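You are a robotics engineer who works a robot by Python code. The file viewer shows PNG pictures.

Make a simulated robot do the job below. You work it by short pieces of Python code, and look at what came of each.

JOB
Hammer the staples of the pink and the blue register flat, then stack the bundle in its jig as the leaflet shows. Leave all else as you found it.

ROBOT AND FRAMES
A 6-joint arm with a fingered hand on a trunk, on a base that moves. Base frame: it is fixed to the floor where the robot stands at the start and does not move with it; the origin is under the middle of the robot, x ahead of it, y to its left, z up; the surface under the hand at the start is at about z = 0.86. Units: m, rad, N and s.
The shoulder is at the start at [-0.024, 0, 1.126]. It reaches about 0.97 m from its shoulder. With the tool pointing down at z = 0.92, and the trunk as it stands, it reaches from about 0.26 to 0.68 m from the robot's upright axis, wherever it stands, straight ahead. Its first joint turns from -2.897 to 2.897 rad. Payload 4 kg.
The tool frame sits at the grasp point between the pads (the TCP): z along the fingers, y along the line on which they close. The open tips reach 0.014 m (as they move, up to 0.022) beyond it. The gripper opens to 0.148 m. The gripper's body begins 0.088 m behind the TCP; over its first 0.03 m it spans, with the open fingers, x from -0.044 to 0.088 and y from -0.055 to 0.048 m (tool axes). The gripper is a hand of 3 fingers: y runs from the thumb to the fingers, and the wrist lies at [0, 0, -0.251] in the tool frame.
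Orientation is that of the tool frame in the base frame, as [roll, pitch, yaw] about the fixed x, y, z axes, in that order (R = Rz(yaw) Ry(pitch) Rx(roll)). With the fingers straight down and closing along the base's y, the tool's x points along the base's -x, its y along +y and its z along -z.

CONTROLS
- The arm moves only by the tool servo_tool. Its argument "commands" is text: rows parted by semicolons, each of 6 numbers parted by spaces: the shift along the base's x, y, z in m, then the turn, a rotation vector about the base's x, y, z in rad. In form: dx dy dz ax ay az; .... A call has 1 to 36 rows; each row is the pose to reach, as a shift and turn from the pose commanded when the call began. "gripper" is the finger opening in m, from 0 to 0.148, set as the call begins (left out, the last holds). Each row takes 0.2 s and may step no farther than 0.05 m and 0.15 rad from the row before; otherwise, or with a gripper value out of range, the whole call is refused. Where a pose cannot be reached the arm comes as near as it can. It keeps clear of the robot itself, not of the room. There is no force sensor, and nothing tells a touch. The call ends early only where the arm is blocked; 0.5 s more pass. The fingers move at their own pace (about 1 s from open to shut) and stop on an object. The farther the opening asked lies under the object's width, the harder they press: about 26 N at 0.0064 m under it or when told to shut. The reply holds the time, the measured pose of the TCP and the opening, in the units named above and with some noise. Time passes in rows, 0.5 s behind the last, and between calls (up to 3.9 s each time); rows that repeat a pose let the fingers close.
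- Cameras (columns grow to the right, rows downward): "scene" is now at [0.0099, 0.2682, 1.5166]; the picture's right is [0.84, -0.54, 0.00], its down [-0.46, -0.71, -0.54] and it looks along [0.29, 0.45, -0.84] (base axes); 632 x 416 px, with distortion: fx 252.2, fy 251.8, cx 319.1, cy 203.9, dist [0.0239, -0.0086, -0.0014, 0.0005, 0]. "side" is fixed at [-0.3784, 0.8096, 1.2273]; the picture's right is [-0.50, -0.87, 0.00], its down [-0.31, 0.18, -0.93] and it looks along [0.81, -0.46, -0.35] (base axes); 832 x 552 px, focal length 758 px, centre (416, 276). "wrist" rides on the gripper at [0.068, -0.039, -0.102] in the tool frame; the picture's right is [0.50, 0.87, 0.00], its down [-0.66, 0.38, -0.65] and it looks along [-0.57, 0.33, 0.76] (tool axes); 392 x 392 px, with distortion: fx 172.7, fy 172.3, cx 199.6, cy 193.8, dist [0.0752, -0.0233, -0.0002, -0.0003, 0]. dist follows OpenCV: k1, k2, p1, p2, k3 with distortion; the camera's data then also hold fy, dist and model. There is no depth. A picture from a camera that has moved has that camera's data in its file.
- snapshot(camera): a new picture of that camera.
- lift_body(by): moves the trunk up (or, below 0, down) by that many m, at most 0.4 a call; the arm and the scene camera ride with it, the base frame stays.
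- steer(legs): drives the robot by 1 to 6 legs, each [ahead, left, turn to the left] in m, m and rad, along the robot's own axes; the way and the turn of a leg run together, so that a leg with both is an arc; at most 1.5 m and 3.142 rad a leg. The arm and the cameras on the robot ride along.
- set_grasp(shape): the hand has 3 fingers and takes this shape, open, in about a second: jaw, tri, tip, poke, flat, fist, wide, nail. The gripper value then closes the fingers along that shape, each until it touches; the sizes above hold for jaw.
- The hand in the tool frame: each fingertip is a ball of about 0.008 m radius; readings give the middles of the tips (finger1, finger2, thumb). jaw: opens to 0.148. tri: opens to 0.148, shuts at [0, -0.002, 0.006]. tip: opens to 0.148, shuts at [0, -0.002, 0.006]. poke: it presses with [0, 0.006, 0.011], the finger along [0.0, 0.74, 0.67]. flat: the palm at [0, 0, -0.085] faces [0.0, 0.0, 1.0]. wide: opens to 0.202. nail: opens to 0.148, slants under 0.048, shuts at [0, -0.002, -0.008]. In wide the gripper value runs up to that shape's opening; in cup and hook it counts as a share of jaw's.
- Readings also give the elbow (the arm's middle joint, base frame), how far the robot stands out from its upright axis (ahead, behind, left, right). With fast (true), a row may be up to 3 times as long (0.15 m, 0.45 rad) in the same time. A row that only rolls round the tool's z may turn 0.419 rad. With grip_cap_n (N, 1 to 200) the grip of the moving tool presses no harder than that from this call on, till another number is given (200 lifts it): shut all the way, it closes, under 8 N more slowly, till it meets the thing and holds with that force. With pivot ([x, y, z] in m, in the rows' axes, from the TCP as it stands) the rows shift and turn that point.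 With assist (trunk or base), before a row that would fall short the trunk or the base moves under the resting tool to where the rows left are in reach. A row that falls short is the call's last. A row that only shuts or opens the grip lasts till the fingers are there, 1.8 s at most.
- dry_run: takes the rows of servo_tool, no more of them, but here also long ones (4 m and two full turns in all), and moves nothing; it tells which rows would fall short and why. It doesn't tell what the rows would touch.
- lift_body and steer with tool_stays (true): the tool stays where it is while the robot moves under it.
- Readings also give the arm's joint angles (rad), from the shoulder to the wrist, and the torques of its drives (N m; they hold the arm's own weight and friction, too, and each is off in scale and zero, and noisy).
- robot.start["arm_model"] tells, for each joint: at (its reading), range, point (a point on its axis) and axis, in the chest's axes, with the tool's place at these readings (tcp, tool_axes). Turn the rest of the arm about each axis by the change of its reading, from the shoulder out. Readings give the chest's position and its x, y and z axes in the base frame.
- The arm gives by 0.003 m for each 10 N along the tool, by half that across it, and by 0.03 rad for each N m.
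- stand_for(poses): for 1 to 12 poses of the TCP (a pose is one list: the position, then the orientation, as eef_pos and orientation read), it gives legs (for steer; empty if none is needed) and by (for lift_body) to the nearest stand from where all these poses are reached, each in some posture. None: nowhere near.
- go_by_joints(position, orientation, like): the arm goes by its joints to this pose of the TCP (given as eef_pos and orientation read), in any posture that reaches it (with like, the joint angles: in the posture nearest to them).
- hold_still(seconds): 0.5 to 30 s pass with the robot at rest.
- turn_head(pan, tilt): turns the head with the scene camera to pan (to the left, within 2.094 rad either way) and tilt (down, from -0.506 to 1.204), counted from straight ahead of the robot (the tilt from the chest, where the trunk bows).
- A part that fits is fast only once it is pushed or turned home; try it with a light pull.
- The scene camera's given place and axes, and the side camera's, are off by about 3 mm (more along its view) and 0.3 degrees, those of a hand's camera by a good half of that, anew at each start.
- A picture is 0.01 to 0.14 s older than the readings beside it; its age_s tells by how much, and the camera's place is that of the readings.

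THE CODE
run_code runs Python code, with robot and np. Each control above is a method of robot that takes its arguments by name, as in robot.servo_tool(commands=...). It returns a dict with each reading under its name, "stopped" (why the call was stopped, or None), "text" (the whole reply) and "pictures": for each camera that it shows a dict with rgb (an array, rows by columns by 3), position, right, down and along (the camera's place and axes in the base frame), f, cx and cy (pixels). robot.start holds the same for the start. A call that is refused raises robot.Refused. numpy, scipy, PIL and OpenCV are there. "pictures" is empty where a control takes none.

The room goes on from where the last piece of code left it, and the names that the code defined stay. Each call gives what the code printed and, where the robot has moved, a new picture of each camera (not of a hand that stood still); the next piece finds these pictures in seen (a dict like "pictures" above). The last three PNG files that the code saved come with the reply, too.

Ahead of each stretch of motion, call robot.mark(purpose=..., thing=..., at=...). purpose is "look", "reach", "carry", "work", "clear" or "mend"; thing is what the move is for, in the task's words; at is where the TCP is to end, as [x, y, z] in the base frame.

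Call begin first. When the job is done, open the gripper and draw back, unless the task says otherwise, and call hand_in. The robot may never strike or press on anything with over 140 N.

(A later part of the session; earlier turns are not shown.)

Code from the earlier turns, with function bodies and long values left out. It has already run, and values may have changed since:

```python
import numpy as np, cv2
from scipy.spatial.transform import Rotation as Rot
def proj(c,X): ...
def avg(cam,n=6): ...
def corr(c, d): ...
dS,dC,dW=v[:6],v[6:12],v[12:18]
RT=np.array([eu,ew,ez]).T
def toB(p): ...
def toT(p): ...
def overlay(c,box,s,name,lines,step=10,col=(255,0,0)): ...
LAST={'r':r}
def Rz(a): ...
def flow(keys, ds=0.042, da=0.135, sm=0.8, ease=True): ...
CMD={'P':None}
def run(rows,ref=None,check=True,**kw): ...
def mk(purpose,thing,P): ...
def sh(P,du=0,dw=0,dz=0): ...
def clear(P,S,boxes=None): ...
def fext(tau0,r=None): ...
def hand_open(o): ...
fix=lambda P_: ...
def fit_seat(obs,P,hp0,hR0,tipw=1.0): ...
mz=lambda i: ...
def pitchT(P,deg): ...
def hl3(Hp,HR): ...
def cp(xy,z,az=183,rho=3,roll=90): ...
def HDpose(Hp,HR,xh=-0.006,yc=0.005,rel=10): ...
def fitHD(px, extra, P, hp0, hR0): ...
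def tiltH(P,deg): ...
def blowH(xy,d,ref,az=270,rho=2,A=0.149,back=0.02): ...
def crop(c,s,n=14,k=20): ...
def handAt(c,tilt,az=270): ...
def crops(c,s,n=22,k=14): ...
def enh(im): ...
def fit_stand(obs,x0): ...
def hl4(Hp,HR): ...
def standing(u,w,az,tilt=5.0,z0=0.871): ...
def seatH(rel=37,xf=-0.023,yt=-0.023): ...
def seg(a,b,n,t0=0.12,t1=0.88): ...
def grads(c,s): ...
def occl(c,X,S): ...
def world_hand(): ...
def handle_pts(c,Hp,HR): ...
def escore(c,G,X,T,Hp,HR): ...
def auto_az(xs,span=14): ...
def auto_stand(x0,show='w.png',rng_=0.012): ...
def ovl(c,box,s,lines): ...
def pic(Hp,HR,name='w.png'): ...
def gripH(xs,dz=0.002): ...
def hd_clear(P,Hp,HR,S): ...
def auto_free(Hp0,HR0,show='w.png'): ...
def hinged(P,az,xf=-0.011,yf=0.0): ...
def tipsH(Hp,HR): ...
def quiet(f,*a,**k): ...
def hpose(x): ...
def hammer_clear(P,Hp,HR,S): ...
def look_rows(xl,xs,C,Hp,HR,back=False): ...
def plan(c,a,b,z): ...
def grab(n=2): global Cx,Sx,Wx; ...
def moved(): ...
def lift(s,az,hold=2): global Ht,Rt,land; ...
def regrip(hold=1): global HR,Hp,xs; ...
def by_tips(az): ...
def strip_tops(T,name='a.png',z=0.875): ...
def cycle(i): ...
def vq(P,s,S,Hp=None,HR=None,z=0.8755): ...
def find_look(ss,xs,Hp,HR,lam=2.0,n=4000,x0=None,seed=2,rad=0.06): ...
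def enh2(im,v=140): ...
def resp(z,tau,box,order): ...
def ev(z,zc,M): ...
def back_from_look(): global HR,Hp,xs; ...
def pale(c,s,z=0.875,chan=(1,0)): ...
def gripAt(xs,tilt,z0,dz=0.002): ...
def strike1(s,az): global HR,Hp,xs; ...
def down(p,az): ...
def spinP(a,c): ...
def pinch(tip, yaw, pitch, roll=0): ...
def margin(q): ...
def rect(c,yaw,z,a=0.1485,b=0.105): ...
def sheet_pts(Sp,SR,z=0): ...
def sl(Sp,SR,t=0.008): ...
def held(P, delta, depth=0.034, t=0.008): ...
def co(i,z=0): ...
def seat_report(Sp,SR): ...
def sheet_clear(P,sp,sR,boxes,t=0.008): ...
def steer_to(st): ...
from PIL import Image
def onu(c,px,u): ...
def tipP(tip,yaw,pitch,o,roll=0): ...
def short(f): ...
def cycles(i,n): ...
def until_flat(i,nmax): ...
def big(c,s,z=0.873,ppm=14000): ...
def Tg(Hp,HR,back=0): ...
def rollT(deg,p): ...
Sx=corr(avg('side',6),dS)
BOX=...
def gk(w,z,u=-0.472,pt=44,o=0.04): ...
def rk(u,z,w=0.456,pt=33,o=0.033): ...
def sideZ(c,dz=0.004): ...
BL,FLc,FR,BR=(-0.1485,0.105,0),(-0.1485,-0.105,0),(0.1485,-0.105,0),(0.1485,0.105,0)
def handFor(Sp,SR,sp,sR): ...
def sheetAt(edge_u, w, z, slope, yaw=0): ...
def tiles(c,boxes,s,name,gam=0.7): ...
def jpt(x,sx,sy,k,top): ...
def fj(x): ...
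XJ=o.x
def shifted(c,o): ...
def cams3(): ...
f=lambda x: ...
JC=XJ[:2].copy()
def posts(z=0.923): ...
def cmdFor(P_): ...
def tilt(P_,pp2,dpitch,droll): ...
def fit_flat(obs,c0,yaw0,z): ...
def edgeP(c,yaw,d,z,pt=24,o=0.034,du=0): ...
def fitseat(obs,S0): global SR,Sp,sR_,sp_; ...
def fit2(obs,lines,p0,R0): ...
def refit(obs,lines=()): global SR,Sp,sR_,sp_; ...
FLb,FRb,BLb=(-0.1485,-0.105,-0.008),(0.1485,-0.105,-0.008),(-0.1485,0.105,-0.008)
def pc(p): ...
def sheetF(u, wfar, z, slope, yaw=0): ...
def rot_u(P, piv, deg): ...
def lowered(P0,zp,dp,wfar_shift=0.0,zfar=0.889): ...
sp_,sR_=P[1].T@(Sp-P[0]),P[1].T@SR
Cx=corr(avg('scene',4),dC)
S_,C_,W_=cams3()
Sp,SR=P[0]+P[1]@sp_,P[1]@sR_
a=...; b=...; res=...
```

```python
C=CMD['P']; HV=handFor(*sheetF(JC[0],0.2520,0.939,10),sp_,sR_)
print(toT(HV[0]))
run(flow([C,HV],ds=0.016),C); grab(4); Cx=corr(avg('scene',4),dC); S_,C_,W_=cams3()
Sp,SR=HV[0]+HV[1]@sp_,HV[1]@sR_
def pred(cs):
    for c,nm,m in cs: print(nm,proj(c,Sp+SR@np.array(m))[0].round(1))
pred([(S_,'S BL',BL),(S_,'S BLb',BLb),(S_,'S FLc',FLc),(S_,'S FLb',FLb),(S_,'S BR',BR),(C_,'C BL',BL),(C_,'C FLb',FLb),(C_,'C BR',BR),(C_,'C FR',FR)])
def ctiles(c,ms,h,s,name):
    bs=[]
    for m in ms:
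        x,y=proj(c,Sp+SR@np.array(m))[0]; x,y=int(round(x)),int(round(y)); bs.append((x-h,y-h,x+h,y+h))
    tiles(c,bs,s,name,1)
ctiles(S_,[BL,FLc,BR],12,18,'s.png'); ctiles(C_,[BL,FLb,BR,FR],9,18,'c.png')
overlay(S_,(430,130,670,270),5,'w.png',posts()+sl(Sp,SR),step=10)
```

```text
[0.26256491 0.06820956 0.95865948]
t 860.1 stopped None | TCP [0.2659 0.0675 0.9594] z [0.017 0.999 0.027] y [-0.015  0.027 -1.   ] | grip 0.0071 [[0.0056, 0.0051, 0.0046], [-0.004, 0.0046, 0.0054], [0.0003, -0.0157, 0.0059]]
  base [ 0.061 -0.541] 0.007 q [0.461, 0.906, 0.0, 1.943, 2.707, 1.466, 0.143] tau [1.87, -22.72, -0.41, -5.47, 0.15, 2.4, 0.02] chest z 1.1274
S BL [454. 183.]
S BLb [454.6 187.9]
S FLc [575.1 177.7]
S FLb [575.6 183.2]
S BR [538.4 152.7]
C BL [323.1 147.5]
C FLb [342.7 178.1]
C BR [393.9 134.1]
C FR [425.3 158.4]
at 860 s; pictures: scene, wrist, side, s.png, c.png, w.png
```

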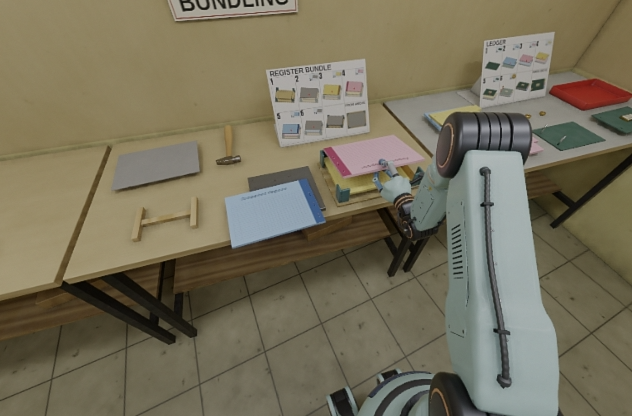

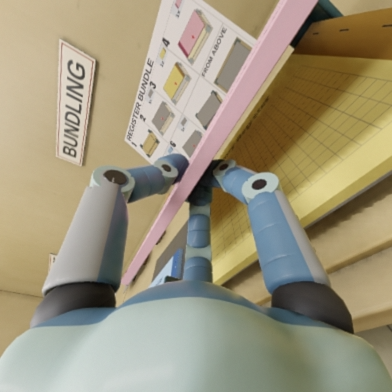

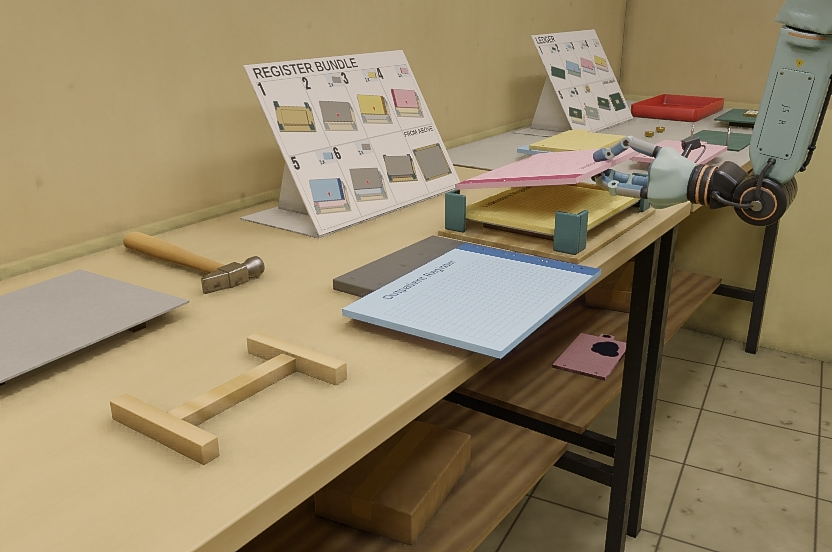

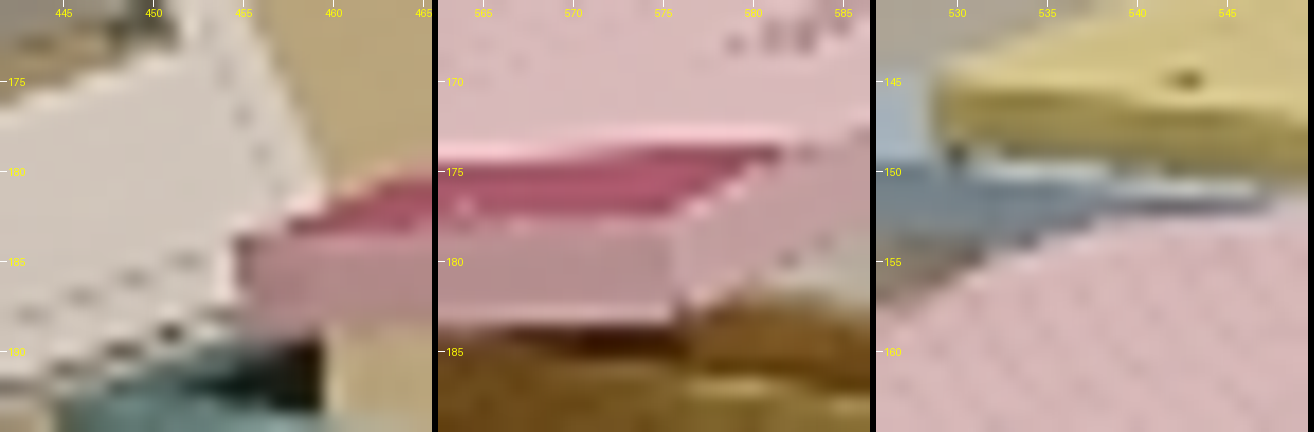

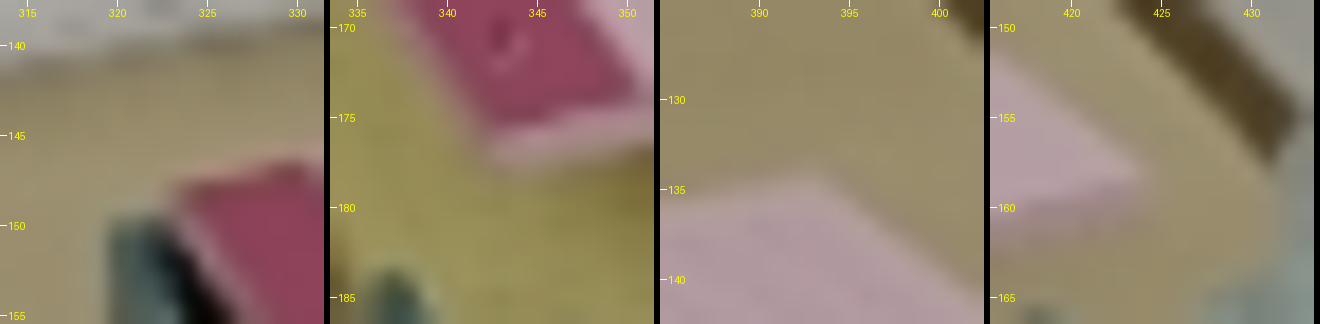

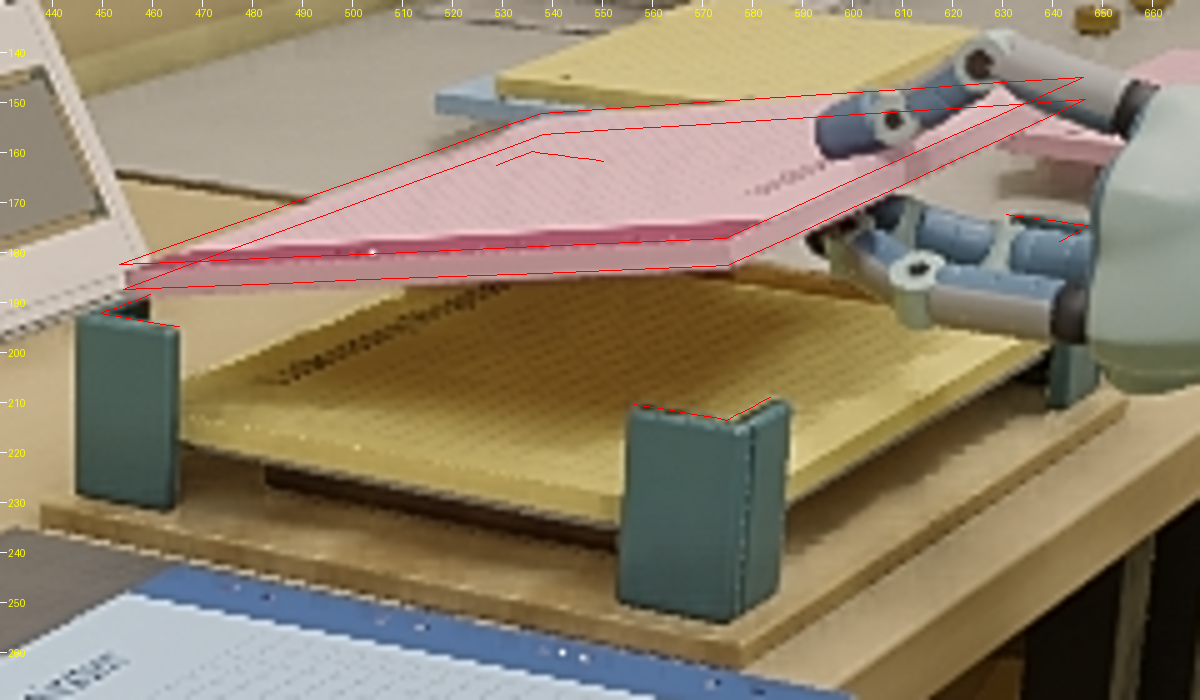

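```python
C=CMD['P']
rows=[handFor(*sheetF(JC[0],0.2520,z,10),sp_,sR_) for z in (0.933,0.924,0.914,0.906)]
P0=rows[-1]; z0=toT(P0[0]+P0[1]@np.array([0,-0.004,0.005]))[2]; print(z0)
rows+=[lowered(P0,z0+(0.918-z0)*s,13*s,0.001*s,zfar=0.902-0.005*min(1,2*s)) for s in (0.3,0.6,0.85,1.0)]
print([toT(p[0]).round(4).tolist() for p in rows]); print(clear(rows[-1],hand_open(0.008)),clear(rows[-1],hand_open(0.02)))
tau0=LAST['r']['joint torques']
mk('carry','pink register',rows[-1])
r=run(rows,C); print(fext(tau0))
grab(2); S_,C_,W_=cams3()
overlay(S_,(420,120,700,290),4,'a.png',posts())
overlay(C_,(305,120,445,215),8,'b.png',posts())
Image.fromarray(Wx['rgb']).resize((980,980),Image.BICUBIC).save('c.png')
```

```text
0.9297903271003639
[[0.2626, 0.0682, 0.9527], [0.2626, 0.0682, 0.9437], [0.2626, 0.0682, 0.9337], [0.2626, 0.0682, 0.9257], [0.2626, 0.0682, 0.9225], [0.2626, 0.068, 0.9193], [0.2626, 0.0677, 0.9167], [0.2626, 0.0675, 0.9151]]
[(-0.0021, 'stack', 2), (0.0173, 'plat', 0)] [(-0.0041, 'stack', 2), (0.0147, 'plat', 0)]
t 862.3 stopped None | TCP [0.2647 0.0665 0.9157] z [ 0.015  0.98  -0.198] y [-0.015 -0.198 -0.98 ] | grip 0.0082 [[0.0056, 0.0051, 0.0046], [-0.004, 0.0046, 0.0054], [-0.0001, -0.0132, 0.0055]]
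  base [ 0.061 -0.541] 0.007 q [0.459, 0.873, 0.0, 1.951, 2.674, 1.218, 0.157] tau [1.6, -20.91, -0.21, -4.78, 0.06, 1.35, 0.0] chest z 1.1274
[-0.1 -1.2  3.3]
at 862 s; pictures: scene, wrist, side, a.png, b.png, c.png
```

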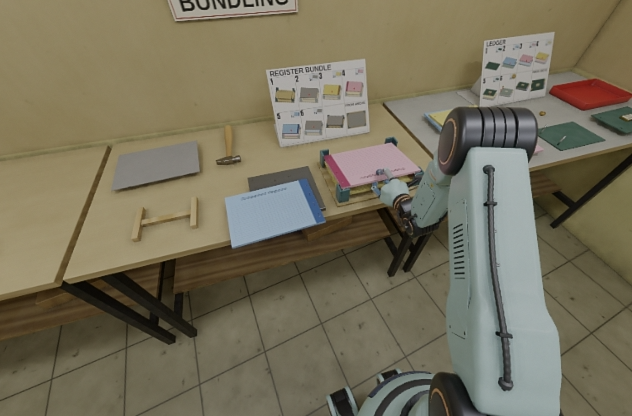

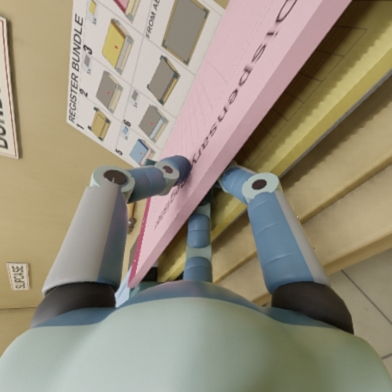

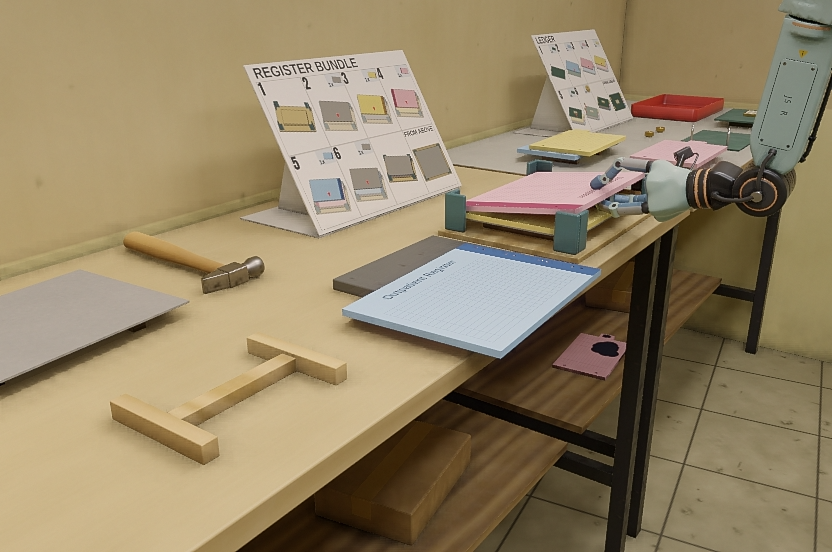

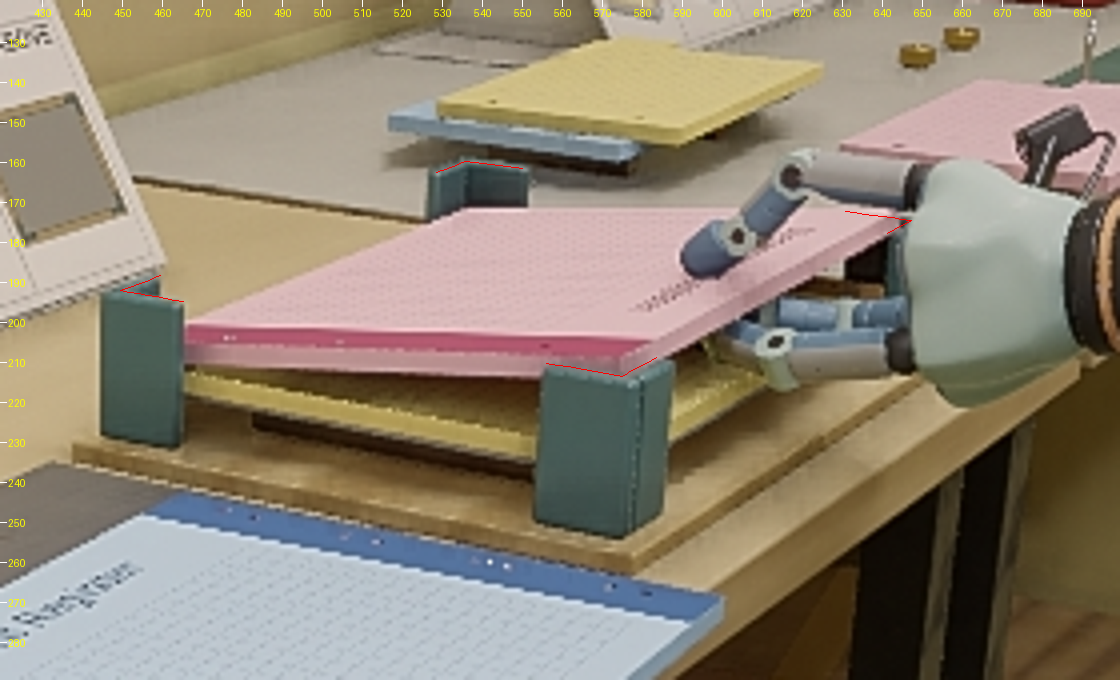

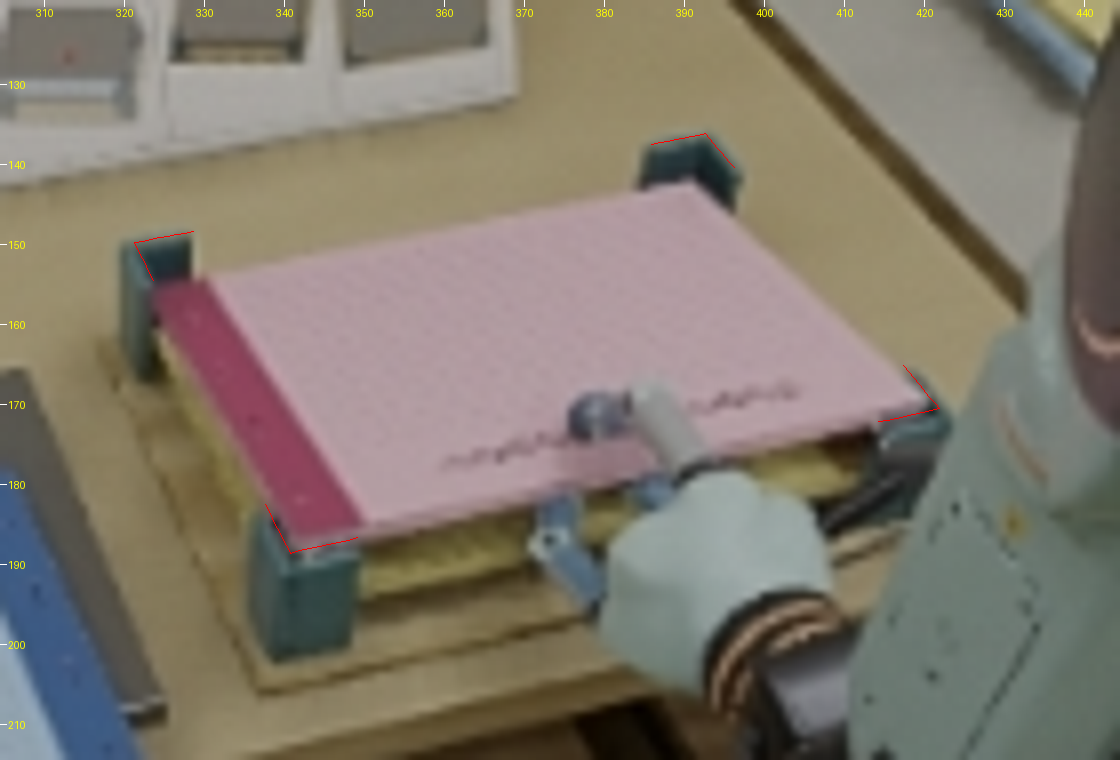

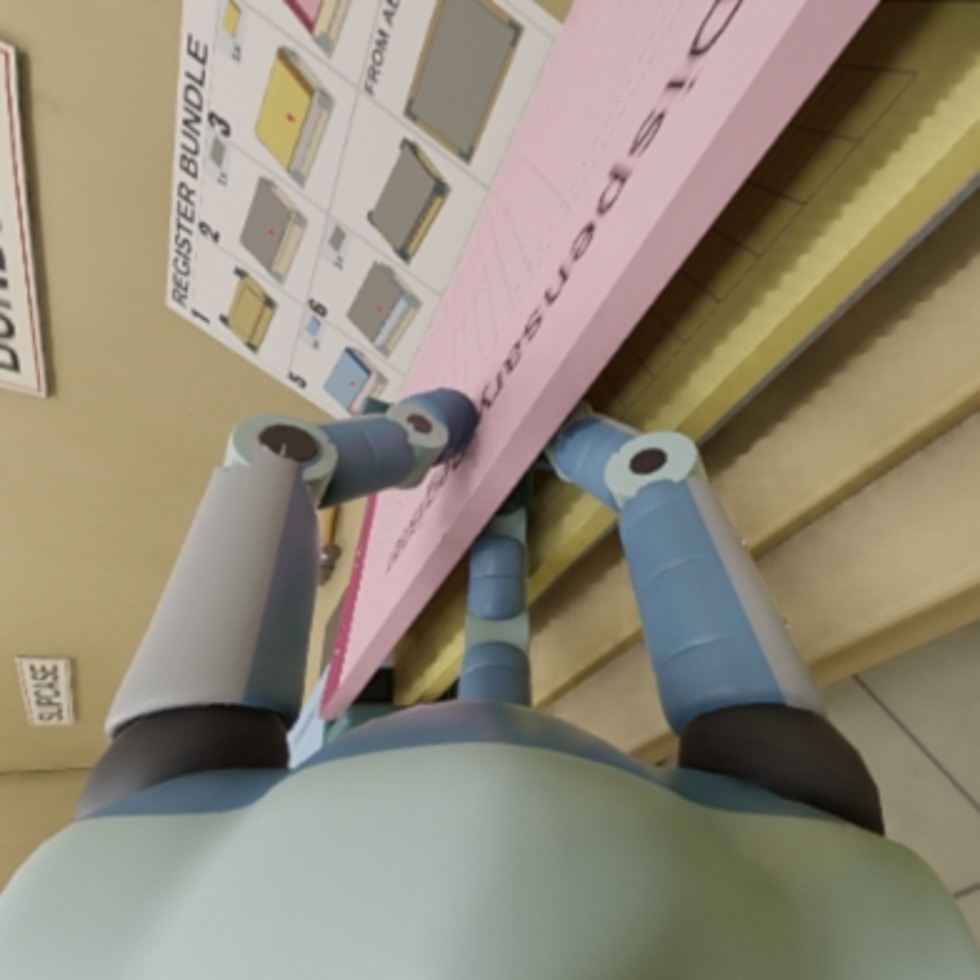

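```python
C=CMD['P']; pp=toT(C[0]+C[1]@np.array([0,-0.004,0.005]))
Q=sh(rot_u(C,pp,4),0,0,-0.001)
print(clear(Q,hand_open(0.02)))
tau0=LAST['r']['joint torques']
mk('clear','pink register',sh(Q,0,-0.06,0))
run([Q],C,gripper=0.02); print(fext(tau0))
grab(2); S_,C_,W_=cams3()
overlay(S_,(520,150,680,250),7,'a.png',posts())
overlay(C_,(305,120,445,215),8,'b.png',posts())
Image.fromarray(Wx['rgb']).resize((980,980),Image.BICUBIC).save('c.png')
```

```text
[(-0.0031, 'stack', 2), (0.0142, 'plat', 0)]
t 862.9 stopped None | TCP [0.2649 0.0659 0.915 ] z [ 0.017  0.964 -0.265] y [-0.013 -0.265 -0.964] | grip 0.012 [[0.0082, 0.0081, 0.0064], [-0.006, 0.0084, 0.0065], [0.0003, -0.0157, 0.0048]]
  base [ 0.061 -0.541] 0.007 q [0.456, 0.836, 0.0, 1.957, 2.662, 1.121, 0.173] tau [1.35, -21.38, -0.32, -5.06, 0.26, 1.54, -0.06] chest z 1.1274
[ 0.2 -0.4 -0.6]
at 863 s; pictures: scene, wrist, side, a.png, b.png, c.png
```

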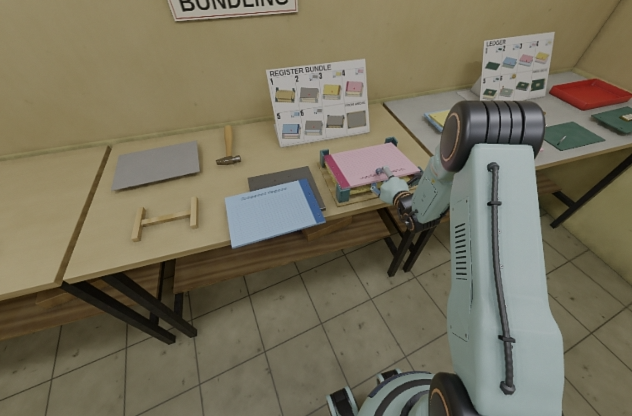

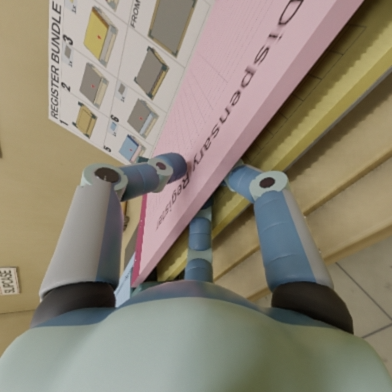

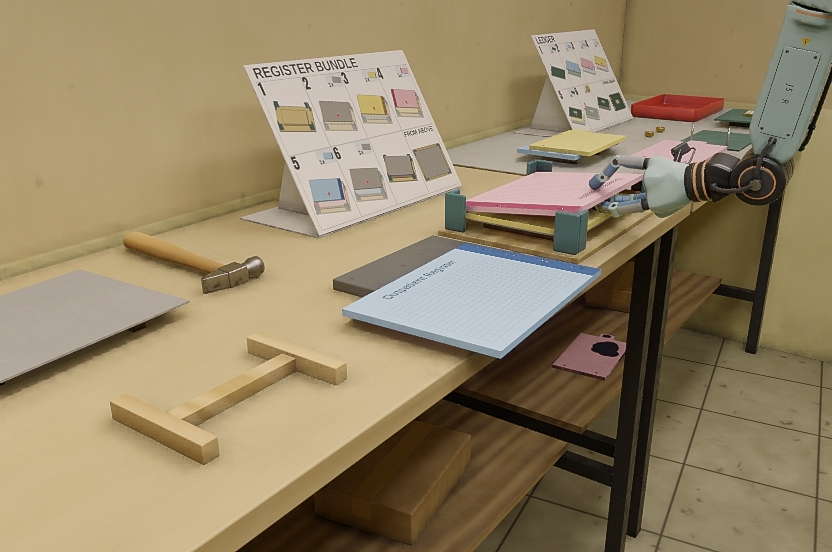

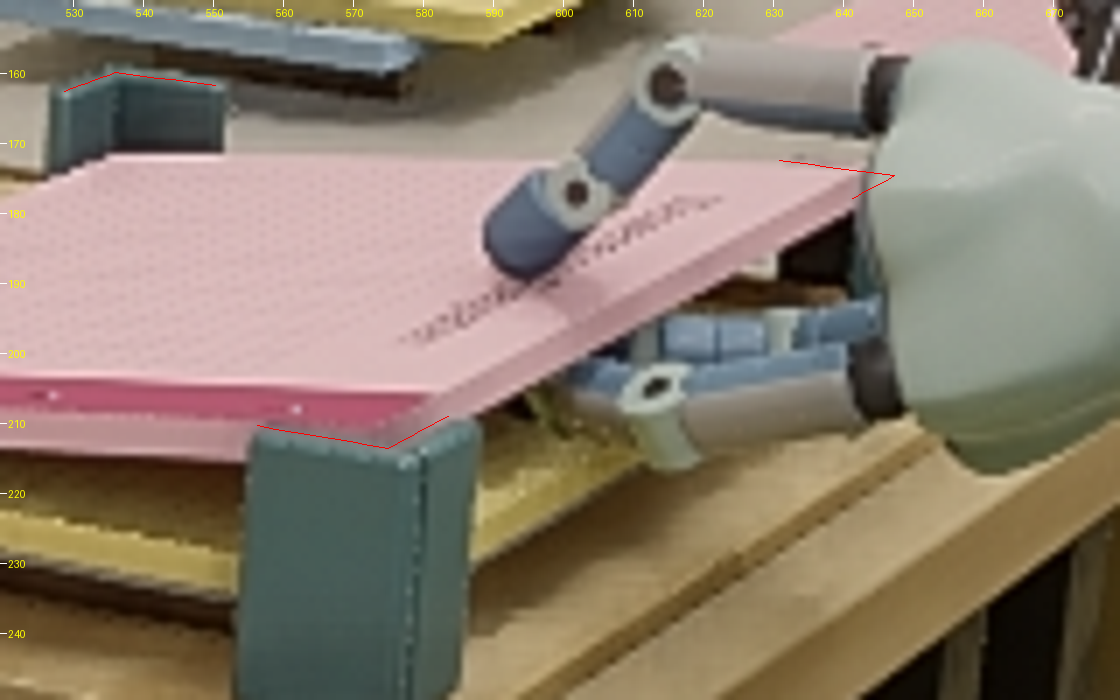

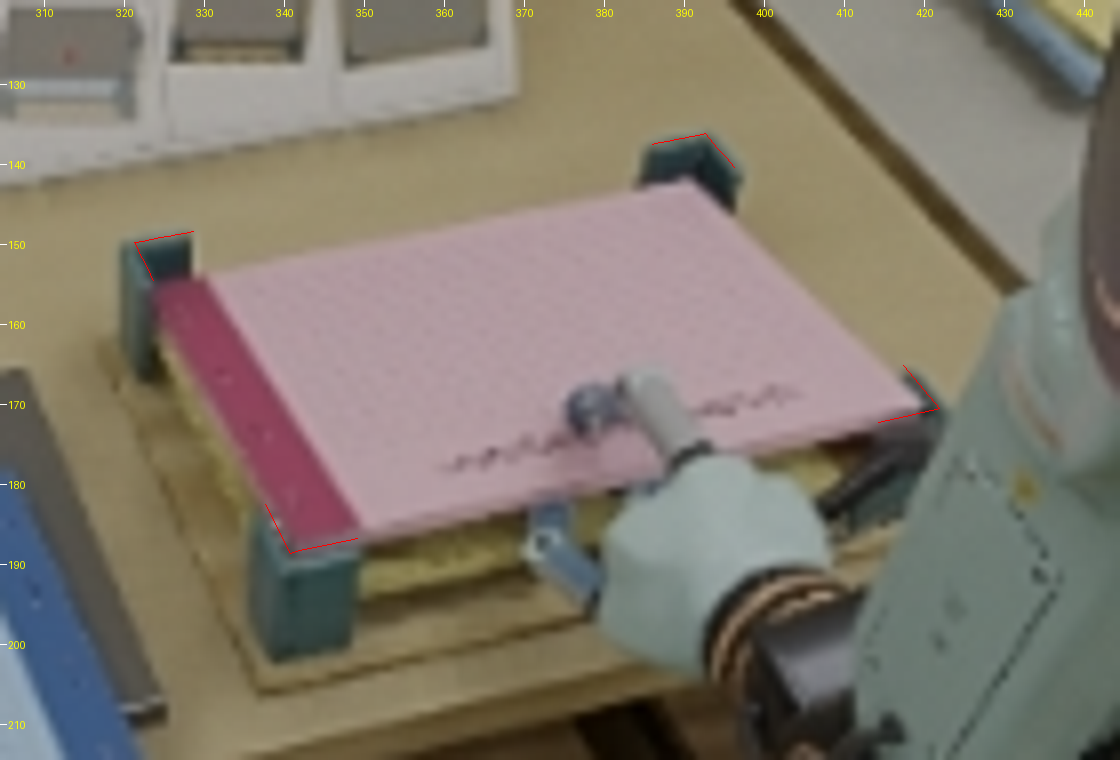

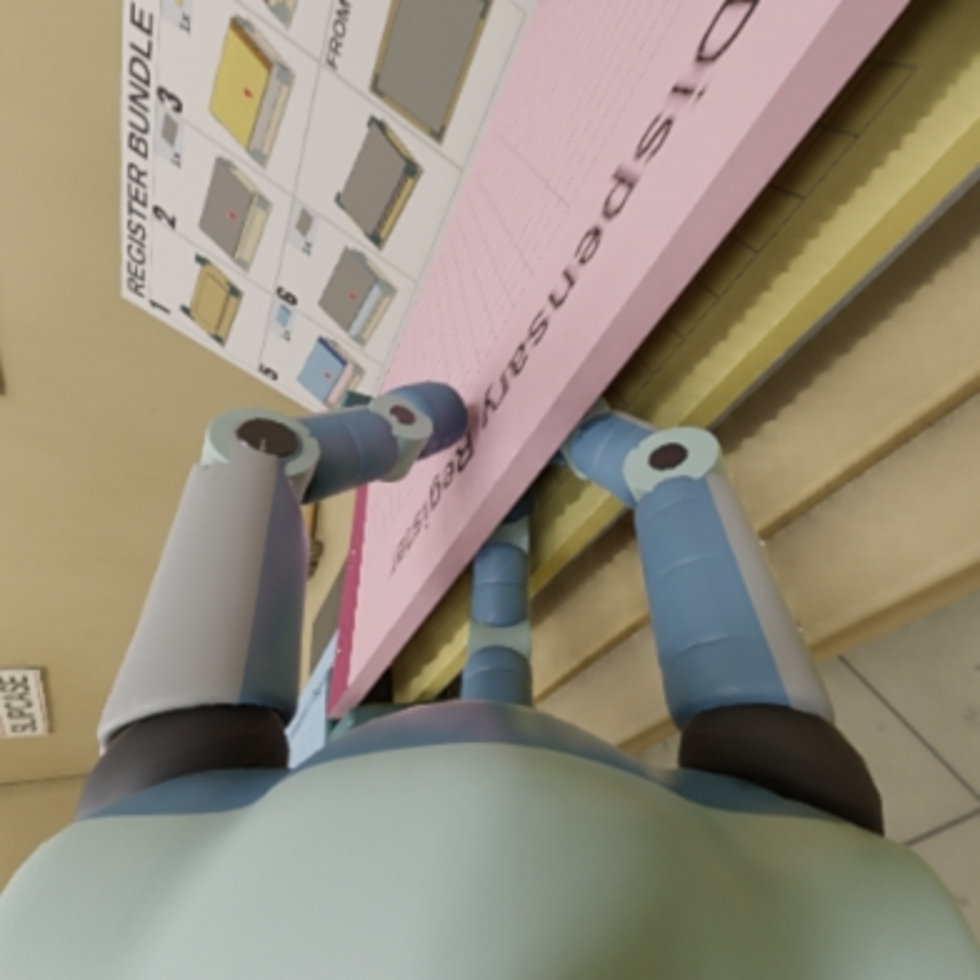

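```python
r=robot.snapshot(camera='wrist'); print(r['text'][:900])
grab(3); S_,C_,W_=cams3()
overlay(S_,(520,150,680,250),7,'a.png',posts())
overlay(C_,(305,120,445,215),8,'b.png',posts())
Image.fromarray(Wx['rgb']).resize((980,980),Image.BICUBIC).save('c.png')
```

```text
taken
at 863 s; pictures: a.png, b.png, c.png
```

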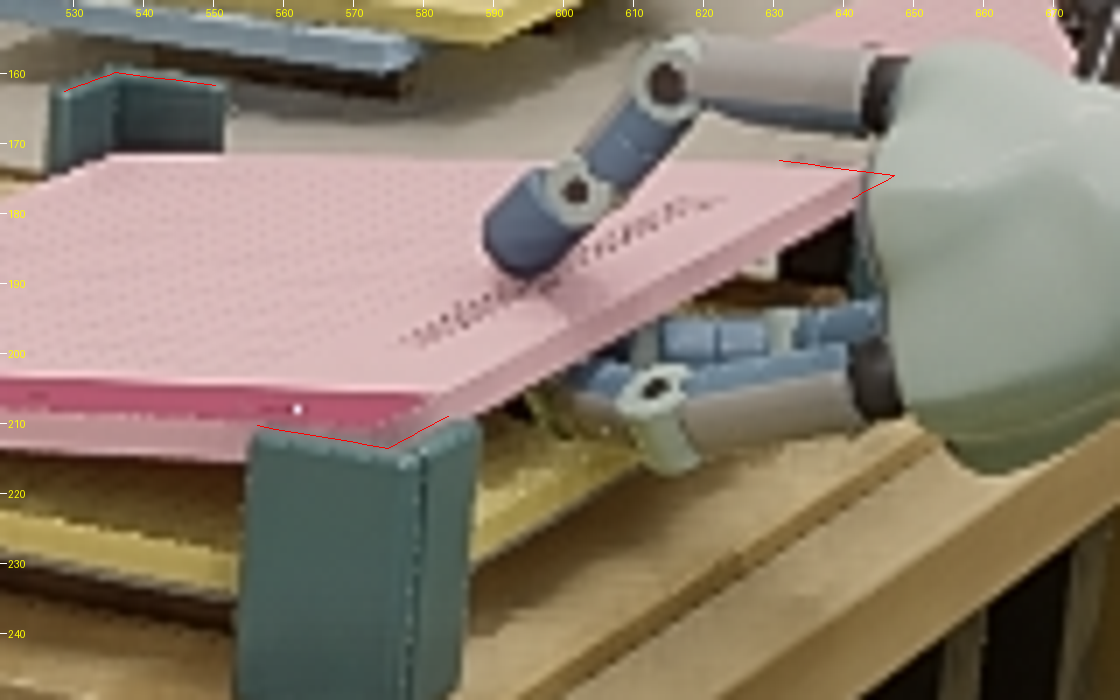

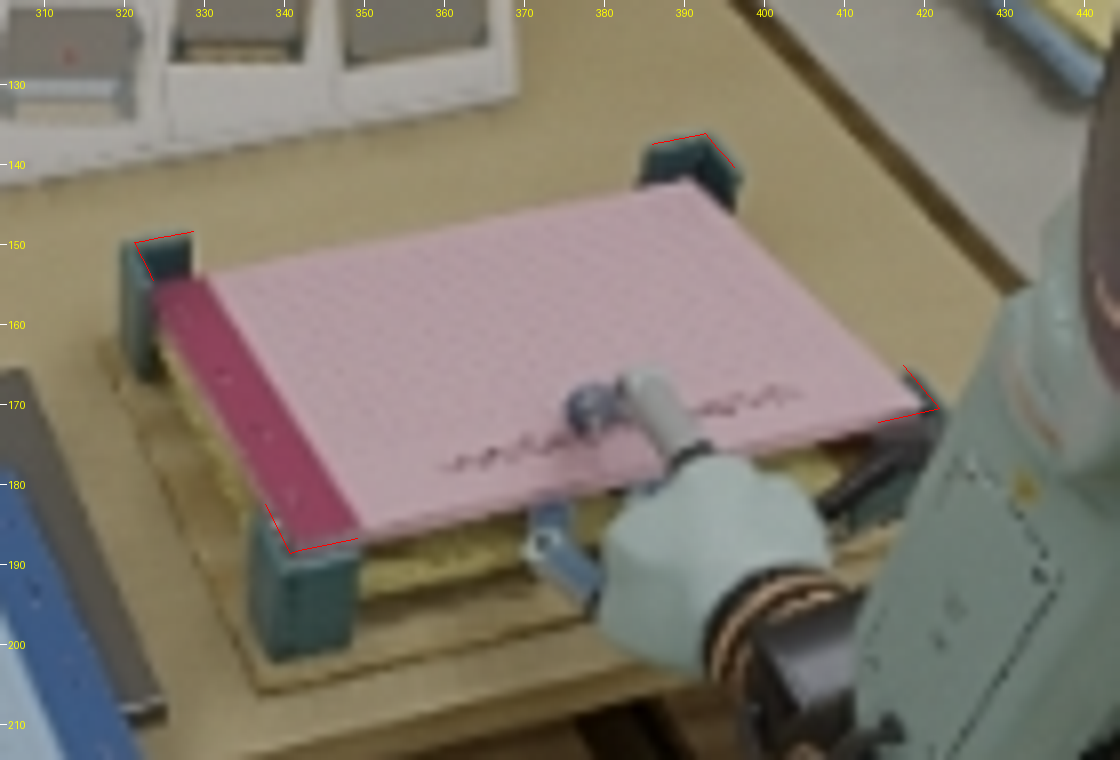

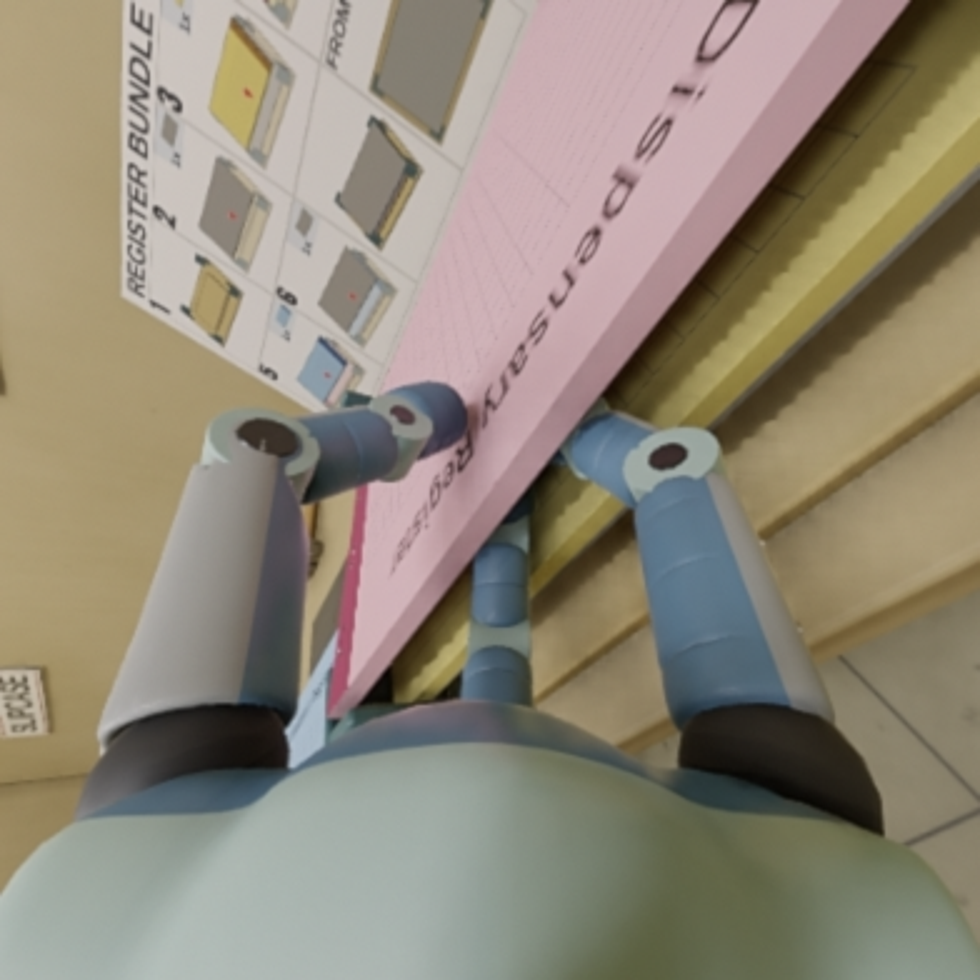

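```python
P0=CMD['P']
E=pinch([0.231,-0.082,0.905],0.4,8)
rows=[sh(P0,0,0,-0.0005),sh(P0,0,-0.003,-0.001),sh(P0,0,-0.011,-0.001),sh(P0,0,-0.021,-0.001),sh(P0,0,-0.032,-0.002),sh(P0,0,-0.044,-0.003)]
rows+=flow([rows[-1],sh(P0,-0.002,-0.07,-0.003),E],ease=False)
print([toT(p[0]).round(3).tolist() for p in rows])
print(min(clear(p,hand_open(0.02))[0] for p in rows[6:]))
mk('clear','pink register',E)
r=run(rows,P0,gripper=0.02)
grab(2); S_,C_,W_=cams3()
overlay(S_,(420,120,700,290),4,'a.png',posts()+[rect(JC,0,0.901)])
overlay(C_,(305,120,445,215),8,'b.png',posts()+[rect(JC,0,0.901)])
Image.fromarray(Wx['rgb']).resize((980,980),Image.BICUBIC).save('c.png')
```

```text
[[0.263, 0.067, 0.914], [0.263, 0.064, 0.913], [0.263, 0.056, 0.913], [0.263, 0.046, 0.913], [0.263, 0.035, 0.912], [0.263, 0.023, 0.911], [0.255, -0.014, 0.909], [0.243, -0.051, 0.906], [0.231, -0.088, 0.902]]
(0.0388, 'table', 0)
t 865.9 stopped None | TCP [ 0.2302 -0.0893  0.9006] z [-0.004  0.99  -0.14 ] y [-0.007 -0.14  -0.99 ] | grip 0.0202 [[0.0145, 0.0076, 0.0053], [-0.0154, 0.0086, 0.0063], [-0.0007, -0.0181, 0.0069]]
  base [ 0.061 -0.541] 0.007 q [0.592, 0.934, 0.0, 2.363, 2.546, 1.693, -0.082] tau [1.55, -16.39, -0.29, -0.66, -0.18, 1.13, 0.0] chest z 1.1274
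at 866 s; pictures: scene, wrist, side, a.png, b.png, c.png
```

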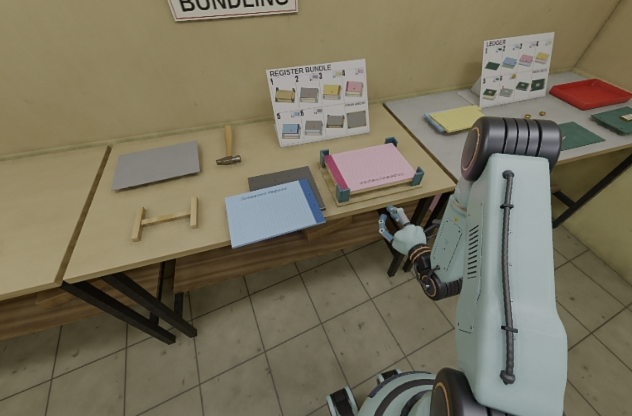

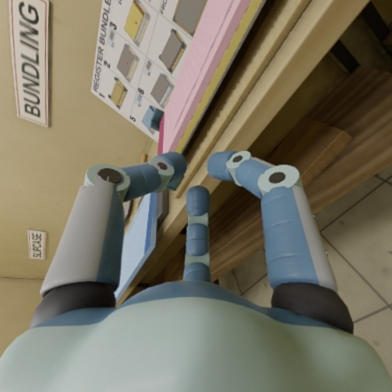

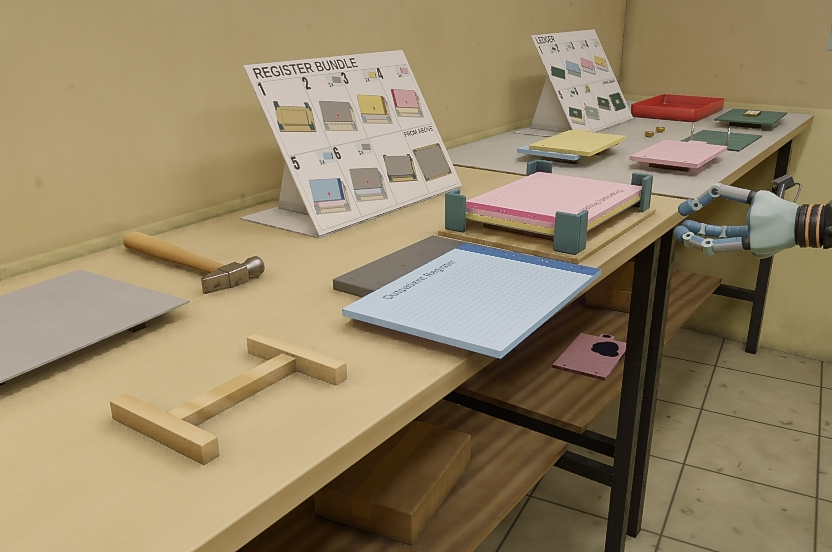

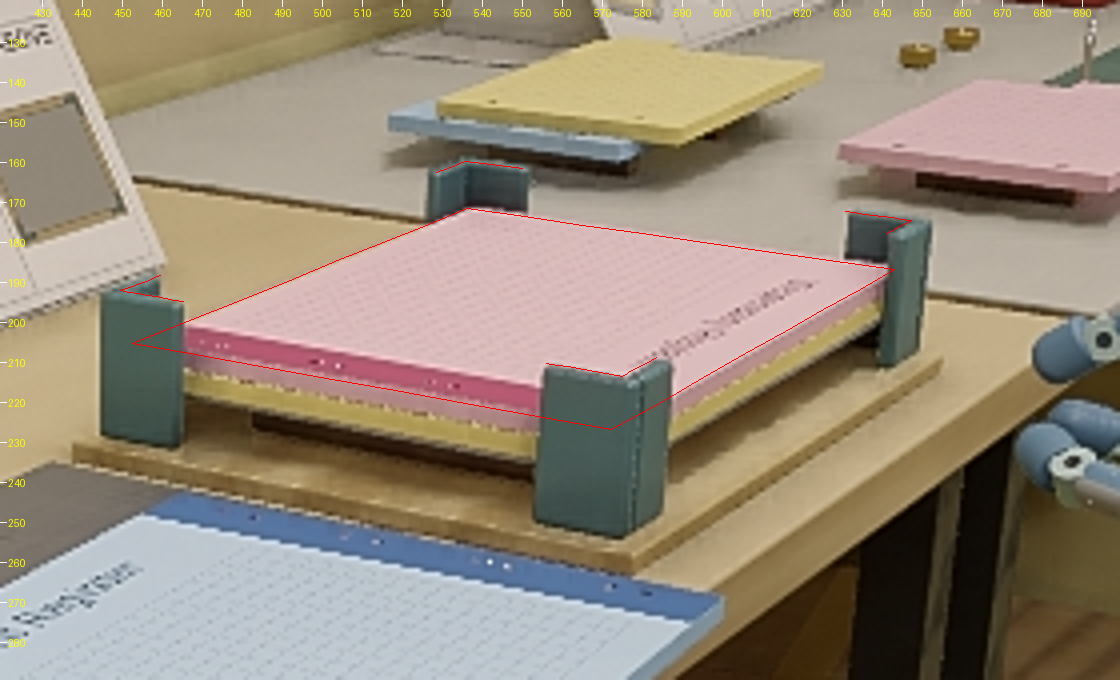

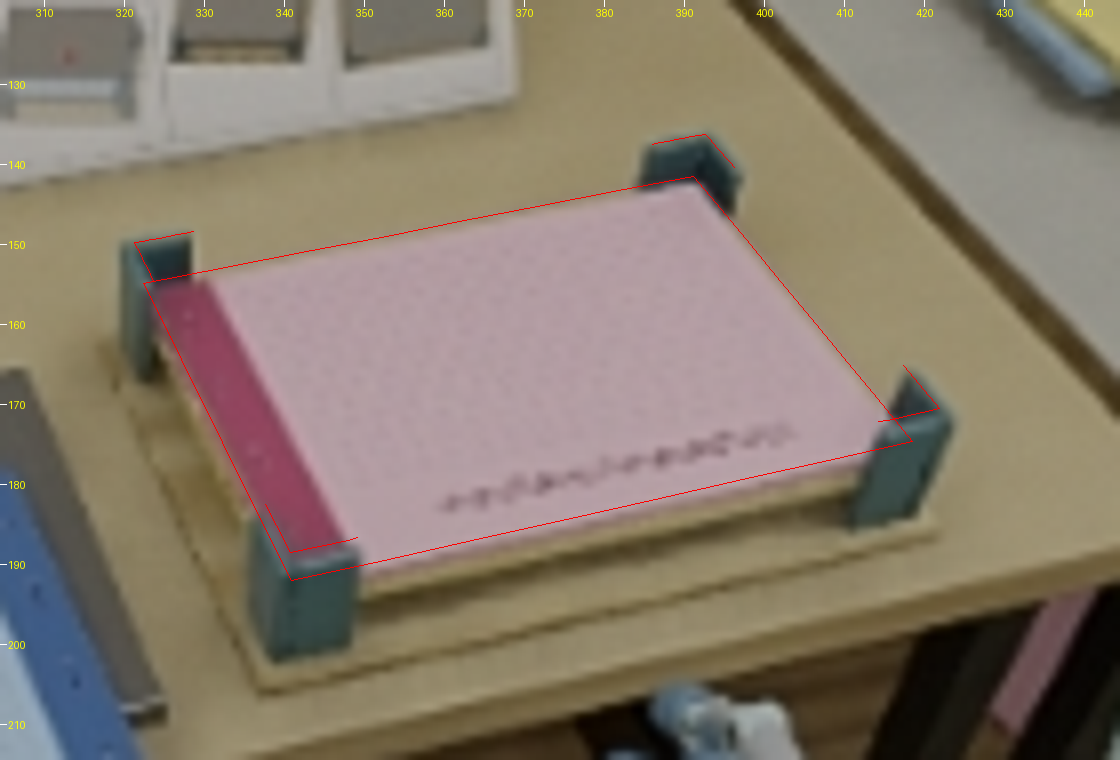

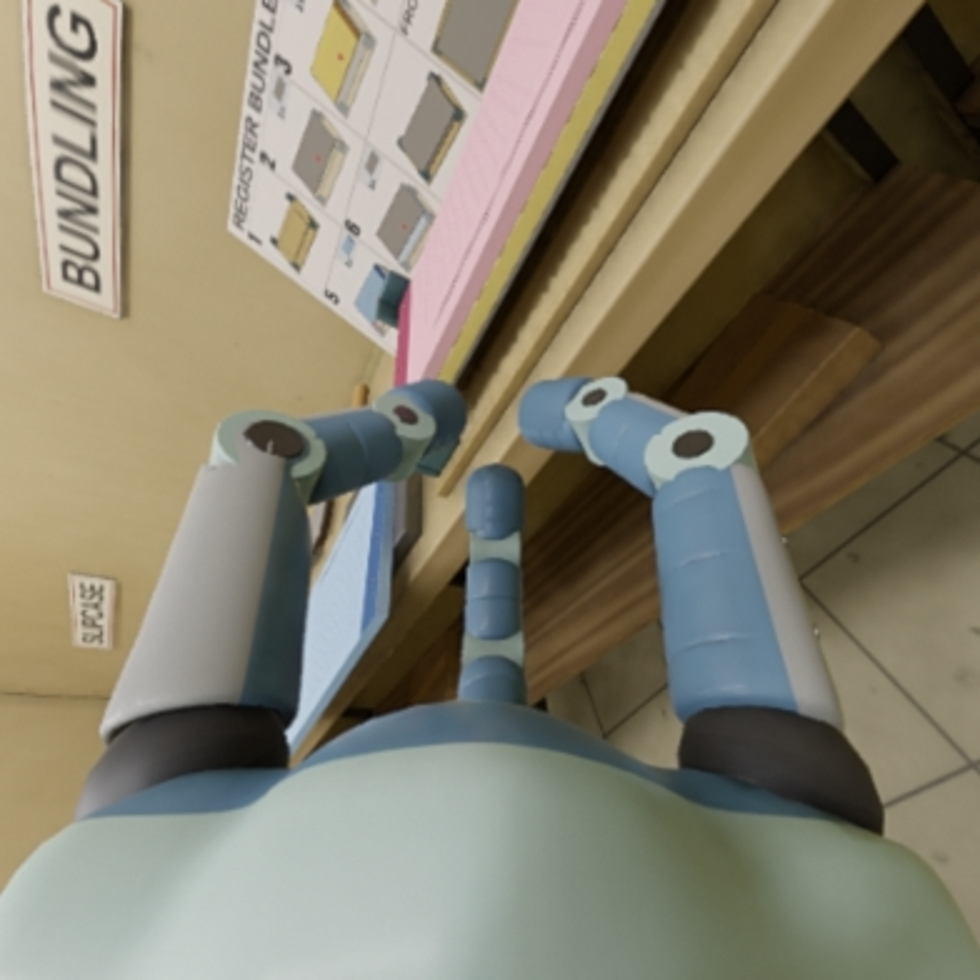

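```python
BOX['stack']=[0.1162,0.4132,0.0428,0.2528,0.901]
cB=np.array([-0.118,0.064]); yB=0.0
G=edgeP(cB,yB,0.016,0.853,pt=8,o=0.034)
mk('reach','blue register',G)
steer_to((-0.288,-0.546,0)); grab(3); Cx=corr(avg('scene',4),dC); S_,C_,W_=cams3()
Sp,SR=toB([*cB,0.876]),RT@Rz(0)
ctiles(S_,[BL,FLc,BR,FR],12,14,'s.png'); ctiles(C_,[BL,FLc,BR,FR],9,18,'c.png')
overlay(W_,(60,0,392,340),3,'w.png',[rect(cB,yB,0.876),rect(cB,yB,0.868)],step=20)
pred([(S_,'S BL',BL),(S_,'S FLc',FLc),(S_,'S BR',BR),(S_,'S FR',FR),(C_,'C BL',BL),(C_,'C FLc',FLc),(C_,'C BR',BR),(C_,'C FR',FR),(W_,'W FLc',FLc),(W_,'W FR',FR),(W_,'W BR',BR)])
```

```text
t 869.6 stopped None | TCP [-0.1166 -0.0942  0.9011] z [ 0.001  0.99  -0.141] y [-0.005 -0.141 -0.99 ] | grip 0.0202 [[0.0145, 0.0076, 0.0053], [-0.0154, 0.0086, 0.0063], [-0.0007, -0.0181, 0.0069]]
  base [-0.294 -0.553] -0.003 q [0.59, 0.934, 0.0, 2.365, 2.548, 1.693, -0.082] tau [1.56, -16.34, -0.07, -0.77, -0.24, 0.98, -0.03] chest z 1.1289
S BL [337.9 306.6]
S FLc [490.8 351.8]
S BR [469.  243.1]
S FR [602.6 271.1]
C BL [319.5 175.3]
C FLc [338.6 217.3]
C BR [390.8 160.1]
C FR [419.5 197.2]
W FLc [159.3 235. ]
W FR [366.5 -61.3]
W BR [246.5 -20.2]
at 870 s; pictures: scene, wrist, side, s.png, c.png, w.png
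```

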